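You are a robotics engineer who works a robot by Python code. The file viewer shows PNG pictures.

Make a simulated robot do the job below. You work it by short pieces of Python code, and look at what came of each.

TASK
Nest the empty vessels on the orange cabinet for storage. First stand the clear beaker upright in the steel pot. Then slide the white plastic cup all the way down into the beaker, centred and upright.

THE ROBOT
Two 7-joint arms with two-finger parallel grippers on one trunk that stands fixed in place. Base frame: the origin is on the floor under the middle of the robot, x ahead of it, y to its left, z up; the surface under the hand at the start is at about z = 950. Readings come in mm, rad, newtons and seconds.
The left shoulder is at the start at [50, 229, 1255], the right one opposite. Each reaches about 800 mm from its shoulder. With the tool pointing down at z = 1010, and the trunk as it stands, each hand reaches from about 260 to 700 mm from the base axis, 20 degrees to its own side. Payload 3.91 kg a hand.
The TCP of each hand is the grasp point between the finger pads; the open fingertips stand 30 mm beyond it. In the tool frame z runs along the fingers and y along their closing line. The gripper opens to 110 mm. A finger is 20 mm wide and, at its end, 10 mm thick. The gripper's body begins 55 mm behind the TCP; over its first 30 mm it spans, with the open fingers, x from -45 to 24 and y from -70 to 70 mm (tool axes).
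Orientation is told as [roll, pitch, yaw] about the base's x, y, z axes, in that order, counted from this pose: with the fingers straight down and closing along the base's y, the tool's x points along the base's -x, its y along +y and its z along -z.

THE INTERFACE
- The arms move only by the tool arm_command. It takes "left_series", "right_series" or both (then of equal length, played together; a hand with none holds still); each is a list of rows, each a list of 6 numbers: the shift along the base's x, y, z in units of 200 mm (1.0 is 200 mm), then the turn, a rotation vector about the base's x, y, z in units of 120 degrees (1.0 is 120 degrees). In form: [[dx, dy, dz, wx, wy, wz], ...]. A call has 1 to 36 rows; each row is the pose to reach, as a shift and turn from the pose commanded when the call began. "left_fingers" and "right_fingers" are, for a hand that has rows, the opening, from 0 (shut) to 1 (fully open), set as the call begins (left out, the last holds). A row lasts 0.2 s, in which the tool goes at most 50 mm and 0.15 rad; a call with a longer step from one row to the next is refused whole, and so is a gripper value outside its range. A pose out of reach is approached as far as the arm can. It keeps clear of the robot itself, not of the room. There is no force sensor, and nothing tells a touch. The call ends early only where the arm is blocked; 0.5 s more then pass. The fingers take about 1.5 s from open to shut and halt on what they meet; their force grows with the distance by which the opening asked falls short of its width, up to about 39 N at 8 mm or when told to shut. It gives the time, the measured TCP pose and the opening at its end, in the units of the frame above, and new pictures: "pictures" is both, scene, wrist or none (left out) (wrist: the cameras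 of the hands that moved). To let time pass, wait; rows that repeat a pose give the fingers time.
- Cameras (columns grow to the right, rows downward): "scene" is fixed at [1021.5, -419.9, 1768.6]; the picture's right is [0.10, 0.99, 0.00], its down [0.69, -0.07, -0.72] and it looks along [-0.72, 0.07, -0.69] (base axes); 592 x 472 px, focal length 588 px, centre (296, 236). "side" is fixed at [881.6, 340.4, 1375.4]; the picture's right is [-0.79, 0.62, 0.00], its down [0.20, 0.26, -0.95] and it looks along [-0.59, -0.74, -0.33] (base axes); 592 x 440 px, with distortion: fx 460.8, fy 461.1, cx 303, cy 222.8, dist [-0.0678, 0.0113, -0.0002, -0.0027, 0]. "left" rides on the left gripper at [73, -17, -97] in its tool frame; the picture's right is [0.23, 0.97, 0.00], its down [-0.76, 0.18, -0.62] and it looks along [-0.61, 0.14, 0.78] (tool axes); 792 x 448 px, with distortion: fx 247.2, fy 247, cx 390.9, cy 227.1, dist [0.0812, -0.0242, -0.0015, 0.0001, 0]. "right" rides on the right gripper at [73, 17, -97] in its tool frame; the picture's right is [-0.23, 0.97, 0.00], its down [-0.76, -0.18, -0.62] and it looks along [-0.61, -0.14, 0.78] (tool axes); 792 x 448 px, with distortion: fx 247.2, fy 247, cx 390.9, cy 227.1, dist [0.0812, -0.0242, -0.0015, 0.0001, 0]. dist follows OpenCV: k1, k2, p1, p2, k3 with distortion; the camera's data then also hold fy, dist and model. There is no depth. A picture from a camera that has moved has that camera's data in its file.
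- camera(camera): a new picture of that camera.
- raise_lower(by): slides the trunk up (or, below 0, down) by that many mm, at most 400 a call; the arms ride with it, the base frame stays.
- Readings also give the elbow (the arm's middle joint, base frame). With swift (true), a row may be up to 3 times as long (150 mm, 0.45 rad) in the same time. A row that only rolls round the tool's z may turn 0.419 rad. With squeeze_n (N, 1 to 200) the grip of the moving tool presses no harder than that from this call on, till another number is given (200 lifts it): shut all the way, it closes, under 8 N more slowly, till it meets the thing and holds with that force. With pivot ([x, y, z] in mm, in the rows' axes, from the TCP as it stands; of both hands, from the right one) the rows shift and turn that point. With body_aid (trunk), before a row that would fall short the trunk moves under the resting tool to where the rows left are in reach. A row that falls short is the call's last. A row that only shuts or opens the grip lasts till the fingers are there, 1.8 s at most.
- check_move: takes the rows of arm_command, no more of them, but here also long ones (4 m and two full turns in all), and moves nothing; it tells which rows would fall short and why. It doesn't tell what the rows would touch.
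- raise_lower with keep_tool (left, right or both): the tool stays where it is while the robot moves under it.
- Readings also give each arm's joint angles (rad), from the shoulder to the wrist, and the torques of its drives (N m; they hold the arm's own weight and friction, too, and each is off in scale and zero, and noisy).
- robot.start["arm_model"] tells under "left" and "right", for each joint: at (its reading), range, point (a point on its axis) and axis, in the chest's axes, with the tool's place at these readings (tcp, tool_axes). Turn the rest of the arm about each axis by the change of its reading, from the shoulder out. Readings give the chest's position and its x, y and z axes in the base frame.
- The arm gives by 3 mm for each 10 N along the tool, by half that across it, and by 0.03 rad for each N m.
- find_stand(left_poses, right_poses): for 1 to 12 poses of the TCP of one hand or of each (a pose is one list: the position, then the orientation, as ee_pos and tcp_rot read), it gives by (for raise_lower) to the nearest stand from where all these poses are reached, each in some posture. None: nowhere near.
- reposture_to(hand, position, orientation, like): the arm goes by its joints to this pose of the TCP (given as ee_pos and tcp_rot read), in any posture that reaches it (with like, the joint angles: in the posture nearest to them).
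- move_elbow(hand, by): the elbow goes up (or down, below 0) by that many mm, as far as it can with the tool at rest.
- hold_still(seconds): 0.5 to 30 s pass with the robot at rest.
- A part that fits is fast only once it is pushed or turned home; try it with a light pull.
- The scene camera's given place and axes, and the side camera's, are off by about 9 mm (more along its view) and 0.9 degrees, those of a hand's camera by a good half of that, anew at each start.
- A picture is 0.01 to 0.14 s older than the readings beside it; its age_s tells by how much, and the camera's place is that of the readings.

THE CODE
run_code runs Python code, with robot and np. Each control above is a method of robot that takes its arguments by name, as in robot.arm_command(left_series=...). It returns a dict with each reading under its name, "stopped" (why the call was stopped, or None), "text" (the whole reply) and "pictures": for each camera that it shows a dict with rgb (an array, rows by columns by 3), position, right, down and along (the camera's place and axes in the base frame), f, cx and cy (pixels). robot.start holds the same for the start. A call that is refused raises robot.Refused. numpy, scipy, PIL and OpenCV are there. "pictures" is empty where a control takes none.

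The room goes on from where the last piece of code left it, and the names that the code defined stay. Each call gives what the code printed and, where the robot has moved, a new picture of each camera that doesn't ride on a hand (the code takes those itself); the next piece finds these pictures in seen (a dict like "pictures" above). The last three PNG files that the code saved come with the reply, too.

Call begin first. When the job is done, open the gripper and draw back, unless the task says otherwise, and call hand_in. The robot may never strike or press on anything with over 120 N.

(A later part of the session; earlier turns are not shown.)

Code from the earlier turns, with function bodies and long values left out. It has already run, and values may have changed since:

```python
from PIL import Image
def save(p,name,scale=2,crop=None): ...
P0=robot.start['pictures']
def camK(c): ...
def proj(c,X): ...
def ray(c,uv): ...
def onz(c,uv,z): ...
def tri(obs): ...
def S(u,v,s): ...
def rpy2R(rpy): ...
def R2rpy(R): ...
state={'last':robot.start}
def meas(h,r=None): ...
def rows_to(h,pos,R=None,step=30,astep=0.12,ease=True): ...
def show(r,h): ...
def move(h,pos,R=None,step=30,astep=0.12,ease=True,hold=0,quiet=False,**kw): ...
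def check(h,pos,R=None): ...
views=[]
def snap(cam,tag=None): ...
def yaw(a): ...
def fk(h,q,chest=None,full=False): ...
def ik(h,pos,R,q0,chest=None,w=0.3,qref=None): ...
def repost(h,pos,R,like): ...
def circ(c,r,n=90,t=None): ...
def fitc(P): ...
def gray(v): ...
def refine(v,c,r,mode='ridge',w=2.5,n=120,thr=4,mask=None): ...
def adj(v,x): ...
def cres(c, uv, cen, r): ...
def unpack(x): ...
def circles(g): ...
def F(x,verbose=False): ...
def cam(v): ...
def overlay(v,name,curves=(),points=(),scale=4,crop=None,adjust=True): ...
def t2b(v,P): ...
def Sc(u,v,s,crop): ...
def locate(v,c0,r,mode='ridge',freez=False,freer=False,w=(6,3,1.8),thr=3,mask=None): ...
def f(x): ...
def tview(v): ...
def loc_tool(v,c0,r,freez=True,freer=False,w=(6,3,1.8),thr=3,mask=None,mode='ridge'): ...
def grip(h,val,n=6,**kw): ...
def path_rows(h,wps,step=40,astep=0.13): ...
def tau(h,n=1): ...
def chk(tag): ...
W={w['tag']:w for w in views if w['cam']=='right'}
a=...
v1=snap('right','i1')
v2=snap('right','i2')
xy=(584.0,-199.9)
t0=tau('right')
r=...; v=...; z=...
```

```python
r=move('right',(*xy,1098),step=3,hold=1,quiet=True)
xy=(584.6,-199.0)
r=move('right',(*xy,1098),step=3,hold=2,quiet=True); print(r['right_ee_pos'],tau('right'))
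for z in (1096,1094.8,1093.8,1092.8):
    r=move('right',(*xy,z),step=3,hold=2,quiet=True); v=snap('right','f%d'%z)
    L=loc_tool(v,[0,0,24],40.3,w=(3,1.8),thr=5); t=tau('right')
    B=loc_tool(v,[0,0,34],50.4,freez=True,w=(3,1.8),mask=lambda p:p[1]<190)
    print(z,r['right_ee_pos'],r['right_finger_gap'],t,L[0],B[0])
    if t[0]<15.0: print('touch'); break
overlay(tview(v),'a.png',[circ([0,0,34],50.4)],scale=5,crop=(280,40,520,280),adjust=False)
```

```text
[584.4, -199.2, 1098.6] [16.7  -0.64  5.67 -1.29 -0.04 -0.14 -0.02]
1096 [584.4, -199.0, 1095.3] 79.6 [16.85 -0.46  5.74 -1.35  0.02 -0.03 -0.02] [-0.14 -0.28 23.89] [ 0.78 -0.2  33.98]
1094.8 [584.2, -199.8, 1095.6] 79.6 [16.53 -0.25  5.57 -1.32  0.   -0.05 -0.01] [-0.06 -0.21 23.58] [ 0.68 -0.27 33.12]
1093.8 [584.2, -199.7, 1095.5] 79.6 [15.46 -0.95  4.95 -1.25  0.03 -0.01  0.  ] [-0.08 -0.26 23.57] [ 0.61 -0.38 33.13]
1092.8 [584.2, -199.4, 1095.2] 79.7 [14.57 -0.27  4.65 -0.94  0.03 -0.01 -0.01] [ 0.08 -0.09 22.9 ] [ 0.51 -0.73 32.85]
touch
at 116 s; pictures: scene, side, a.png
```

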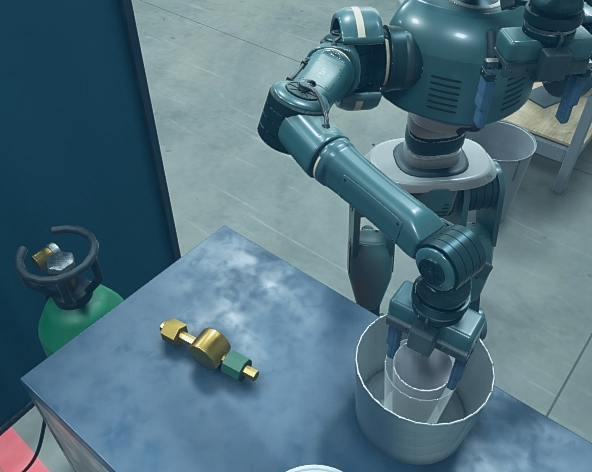

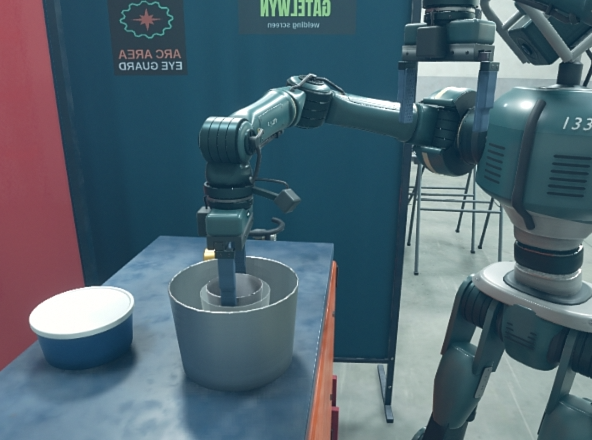

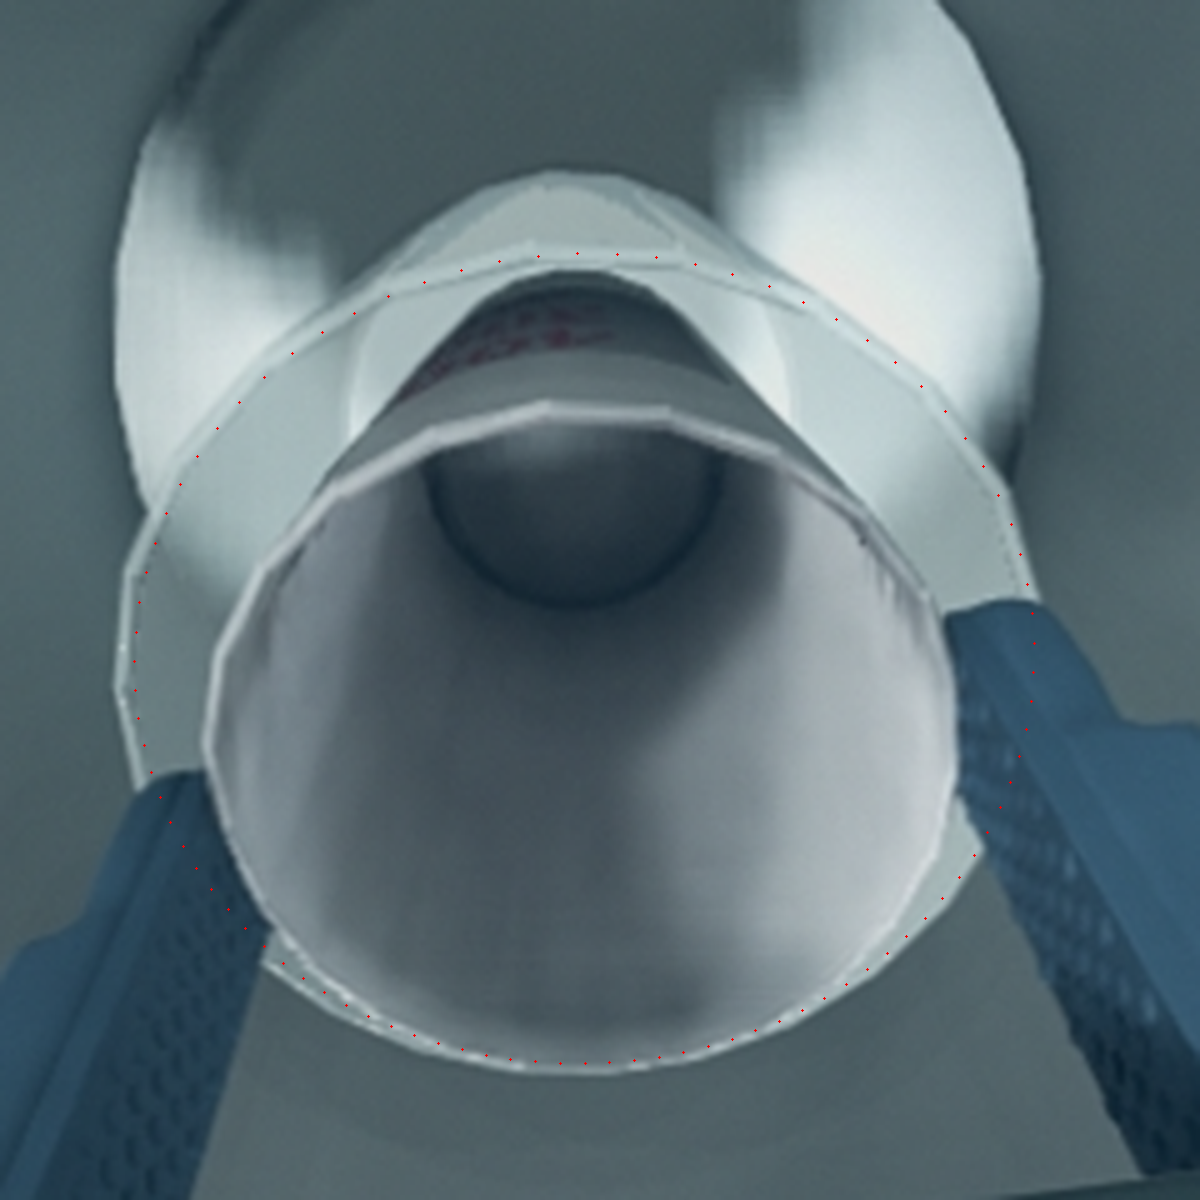

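```python
r=move('right',(*xy,1094.8),step=3,hold=1)
r=grip('right',0.84,n=7); v=snap('right','u0'); print(loc_tool(v,[0,0,23.5],40.3,w=(3,1.8),thr=5))
assert r['right_finger_gap']>88
r=move('right',(*xy,1115),step=5); v1=snap('right','u1')
L=loc_tool(v1,[0,0,43.5],40.3,w=(3,1.8),thr=5);B=loc_tool(v1,[0,0,53.5],50.4,w=(3,1.8),mask=lambda p:p[1]<205); print(L,B)
r=move('right',(*xy,1160),step=12,right_fingers=1.0); v2=snap('right','u2')
L=loc_tool(v2,[0,0,88.5],40.3,w=(3,1.8),thr=5);B=loc_tool(v2,[0,0,98.5],50.4,w=(3,1.8)); print(L,B)
save(v1,'a.png',4,(260,20,540,290)); save(v2,'b.png',4,(240,0,560,270))
```

```text
t 116.7 right [584.1, -200.2, 1095.2] [0.002, 0.0, -0.698] gap 79.7 stopped None chest [0.0, -0.2, 1256.6]
   q [1.813, 0.471, -1.934, 1.134, -1.265, 1.44, -1.84] elbow [327.0, -355.1, 1317.4] tau [16.47, 0.13, 5.35, -1.11, -0.04, 0.03, -0.04]
t 118.5 right [584.1, -200.3, 1095.3] [0.002, 0.0, -0.698] gap 92.8 stopped None chest [0.0, -0.2, 1256.7]
   q [1.813, 0.471, -1.934, 1.134, -1.265, 1.44, -1.84] elbow [327.0, -355.1, 1317.4] tau [16.66, -0.63, 5.72, -1.38, 0.02, -0.05, -0.01]
(array([ 0.27, -0.04, 23.1 ]), 40.3, 113, np.float64(0.4))
t 120.4 right [586.0, -198.7, 1114.5] [0.002, 0.0, -0.698] gap 92.8 stopped None chest [0.0, -0.2, 1256.7]
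   q [1.841, 0.466, -1.92, 1.121, -1.255, 1.478, -1.845] elbow [329.5, -350.1, 1326.2] tau [17.03, -0.05, 5.73, -1.19, 0.02, -0.03, 0.02]
(array([-0.03, -1.26, 42.98]), 40.3, 112, np.float64(0.5)) (array([ 0.7 , -1.08, 52.73]), 50.4, 66, np.float64(0.22))
t 122.3 right [585.2, -199.3, 1160.6] [0.002, 0.0, -0.698] gap 110.1 stopped None chest [0.0, -0.2, 1256.7]
   q [1.904, 0.456, -1.887, 1.08, -1.23, 1.569, -1.864] elbow [321.7, -348.0, 1342.7] tau [16.81, -1.16, 5.68, -1.73, 0.09, 0.03, -0.04]
(array([ 0.24, -0.44, 89.33]), 40.3, 111, np.float64(0.29)) (array([ 1.23, -0.02, 98.34]), 50.4, 64, np.float64(0.19))
at 122 s; pictures: scene, side, a.png, b.png
```

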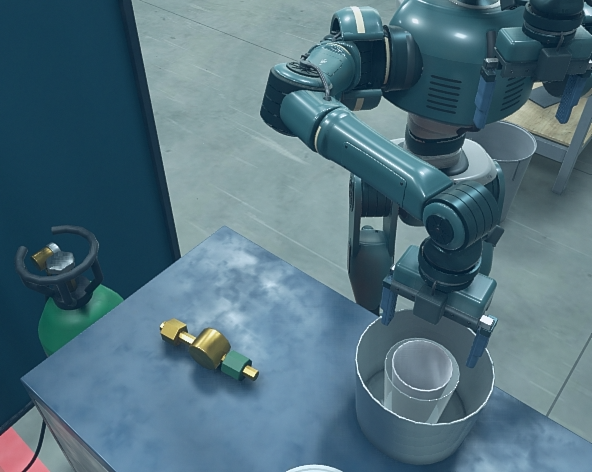

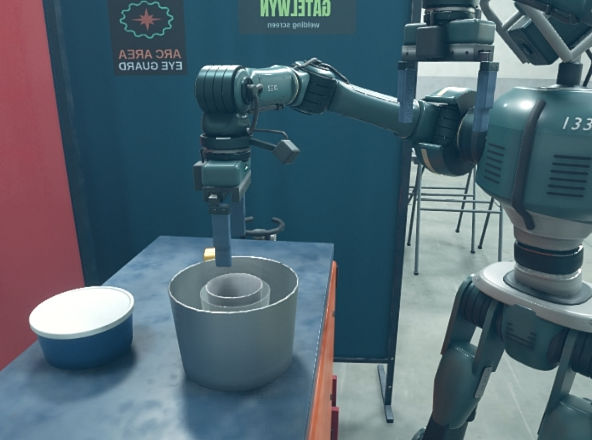

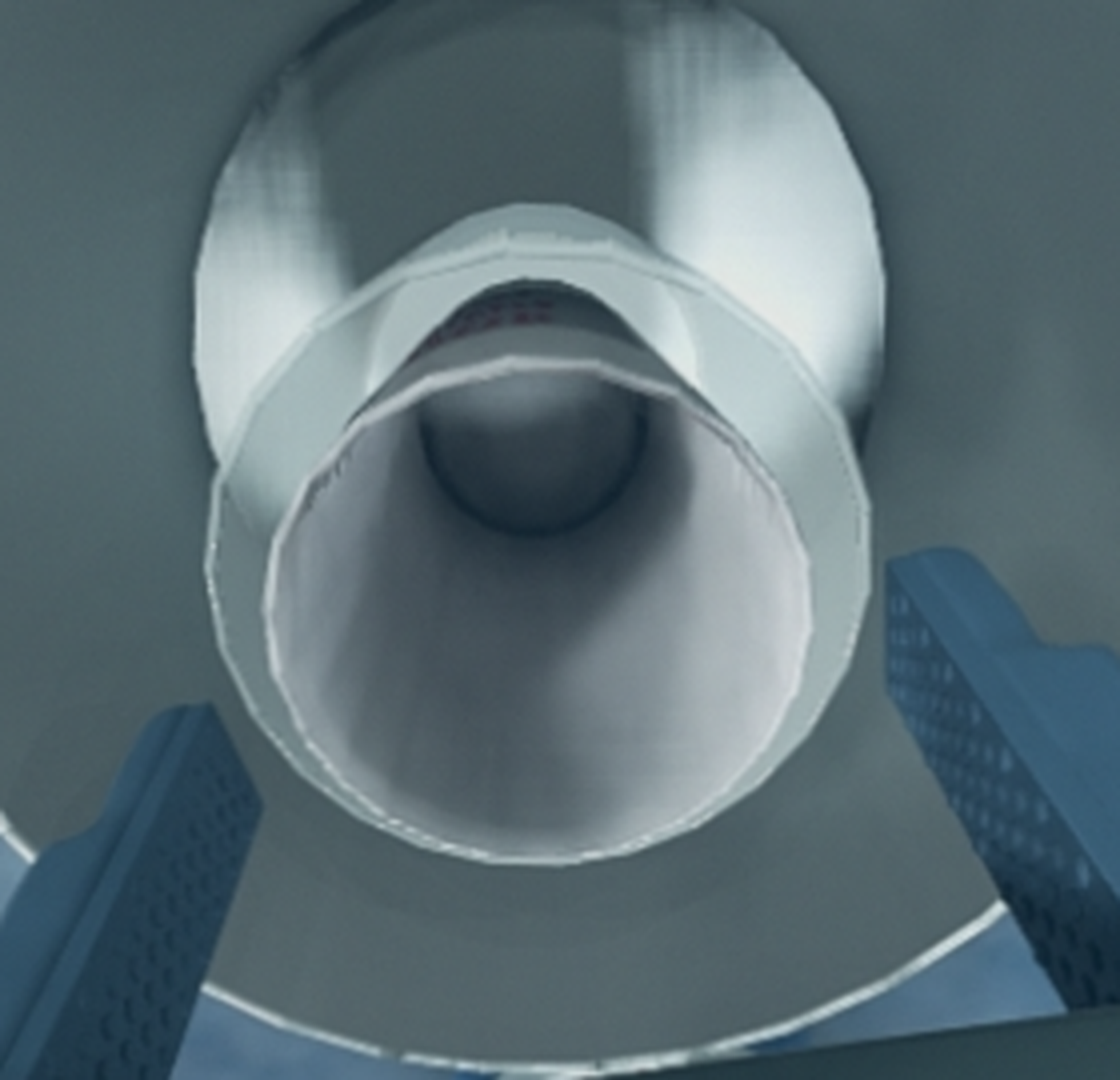

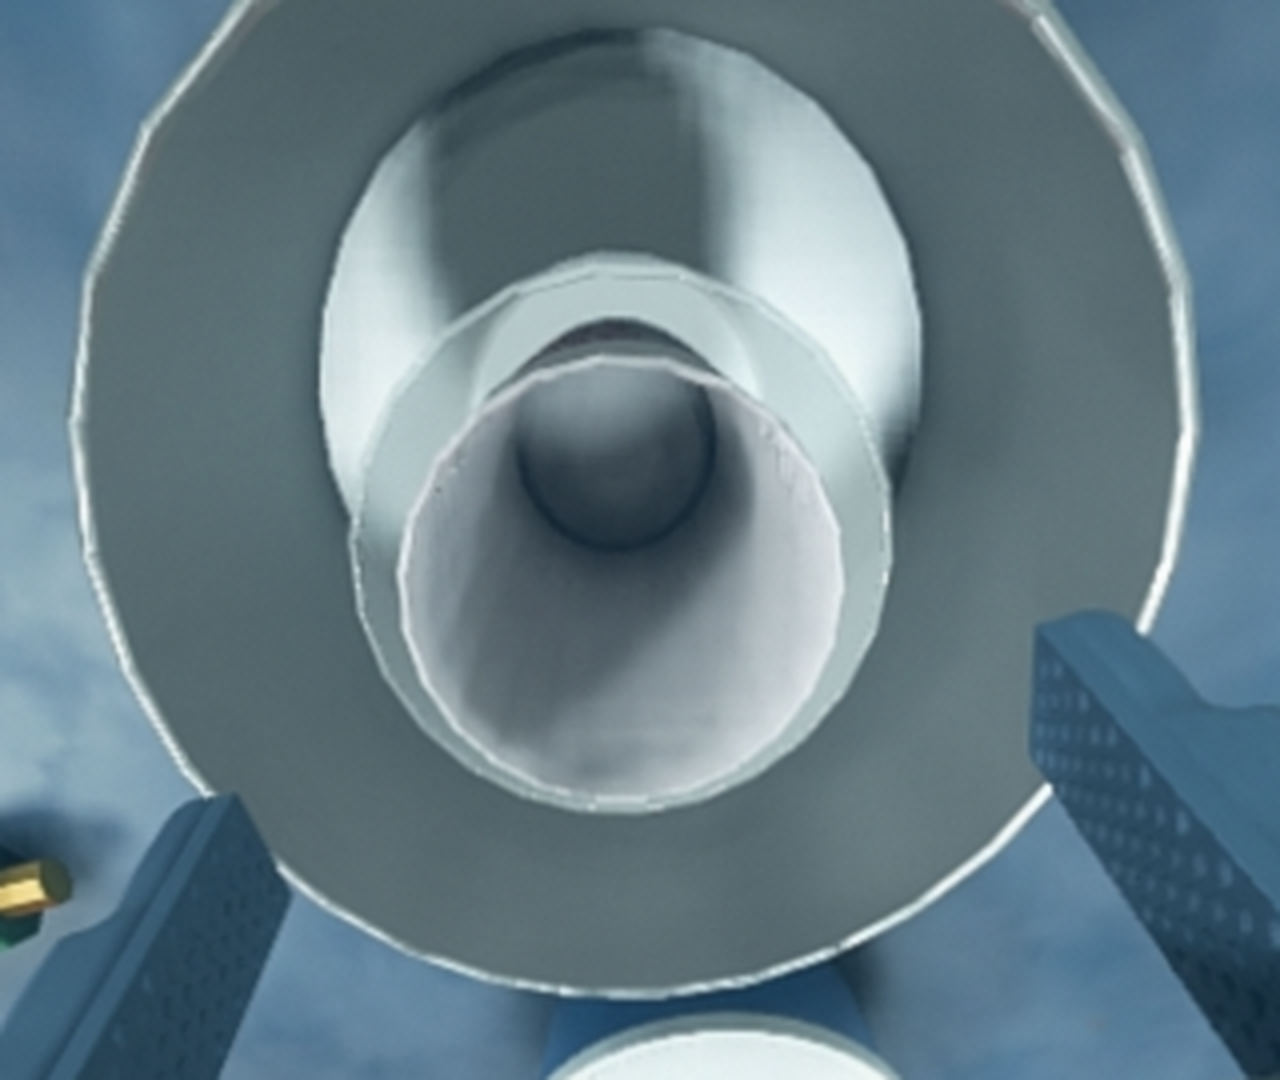

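```python
r=move('right',(*xy,1230),step=20,quiet=True)
r=move('right',(430,-380,1250),yaw(-40),step=30)
r=robot.hold_still(seconds=3); state['last']=r
s=snap('scene','end'); d=snap('side','end')
for nm,v in(('scene',s),('side',d)):
    print(nm,'pot',locate(v,[584,-199.2,1080.9],92.8,w=(3,1.5),thr=6))
    print(nm,'cup',locate(v,[584,-199.8,1073],40.3,w=(2,1.5),thr=4))
    print(nm,'beaker',locate(v,[584,-199.8,1063.5],50.4,w=(2,1.5),thr=3,mask=(lambda p:p[1]>362) if nm=='scene' else (lambda p:p[1]>285)))
save(s,'a.png',6,(340,295,510,470)); save(d,'b.png',6,(150,235,320,400))
Image.fromarray(np.hstack([P0['scene']['rgb'],s['rgb']])).save('c.png')
```

```text
t 126.9 right [430.1, -379.8, 1249.9] [0.002, 0.0, -0.698] gap 110.1 stopped None chest [0.0, 0.5, 1252.9]
   q [2.278, 1.121, -1.904, 1.623, -1.253, 1.862, -1.946] elbow [171.6, -498.3, 1345.8] tau [10.28, -5.42, 6.18, -1.01, -0.06, -0.04, 0.03]
scene pot (array([ 583.93, -199.18, 1080.9 ]), 92.8, 120, np.float64(0.19))
scene cup (array([ 583.19, -200.8 , 1073.  ]), 40.3, 120, np.float64(0.1))
scene beaker (array([ 582.55, -199.75, 1063.5 ]), 50.4, 64, np.float64(0.12))
side pot (array([ 583.83, -199.42, 1080.9 ]), 92.8, 120, np.float64(0.1))
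side cup (array([ 583.61, -201.23, 1073.  ]), 40.3, 120, np.float64(0.44))
side beaker (array([ 582.38, -200.89, 1063.5 ]), 50.4, 60, np.float64(0.21))
at 130 s; pictures: scene, side, a.png, b.png, c.png
```

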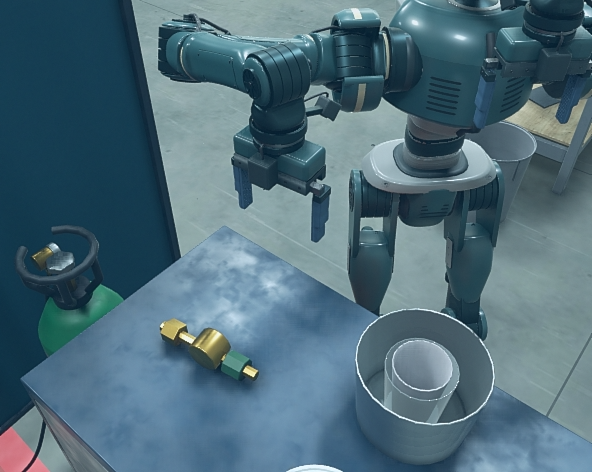

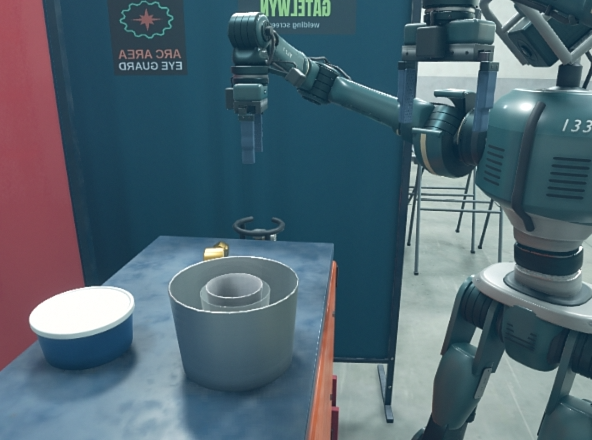

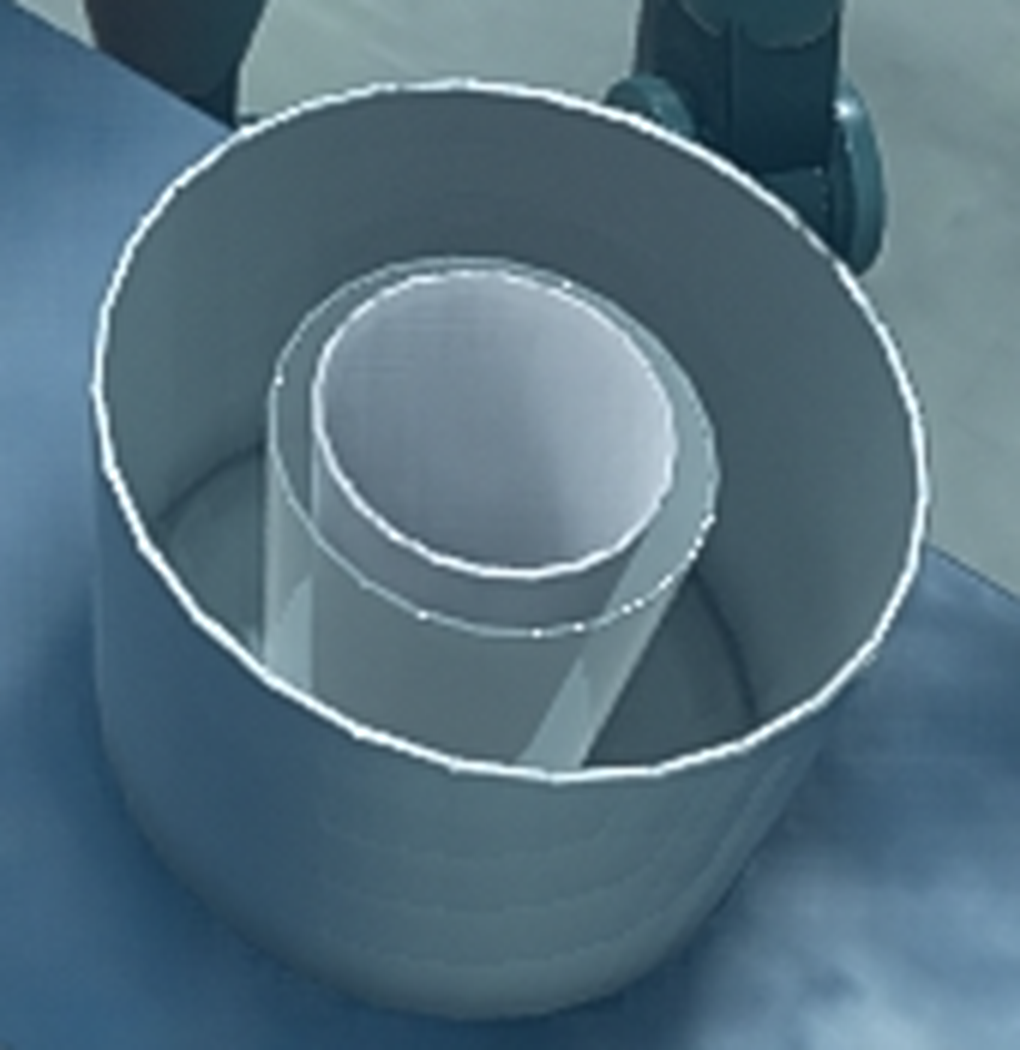

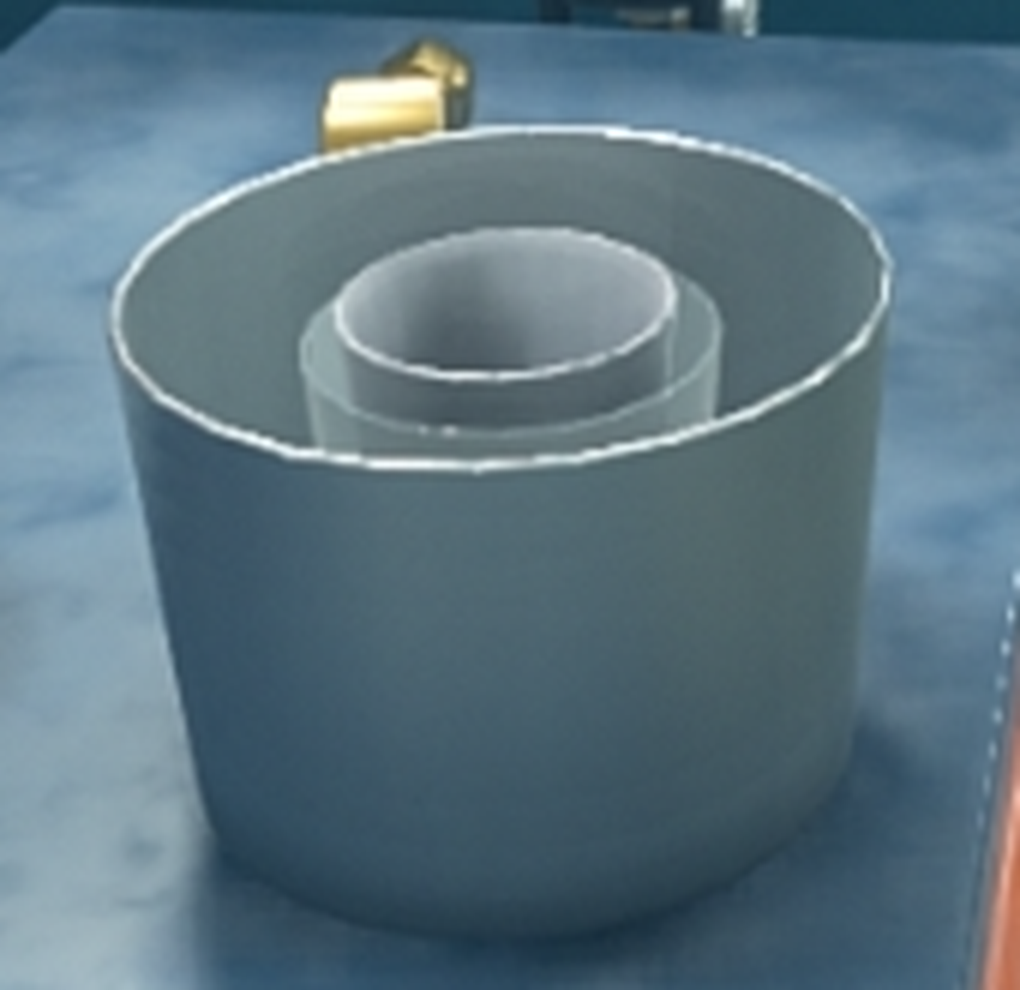

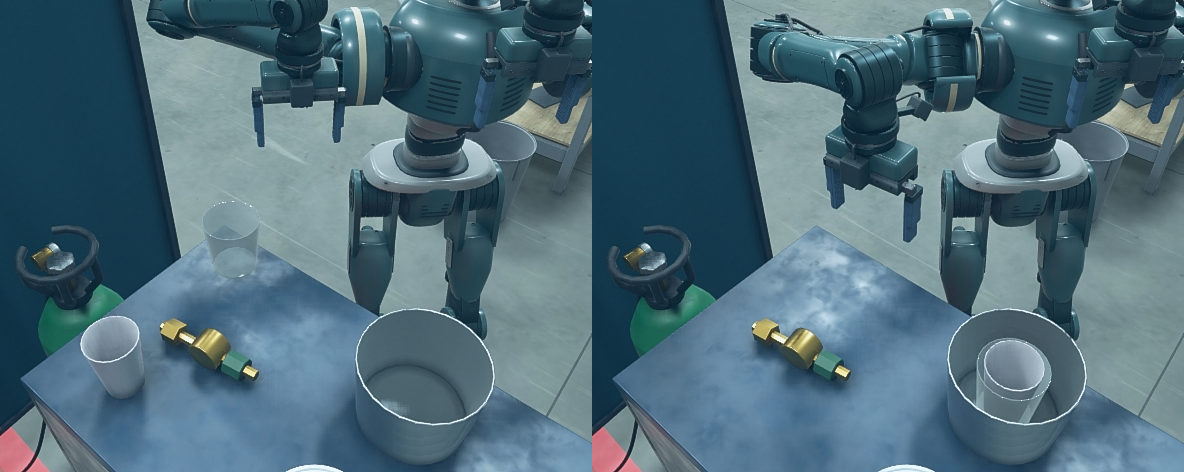

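Request:
hand_in()

```text
Handed in.
```

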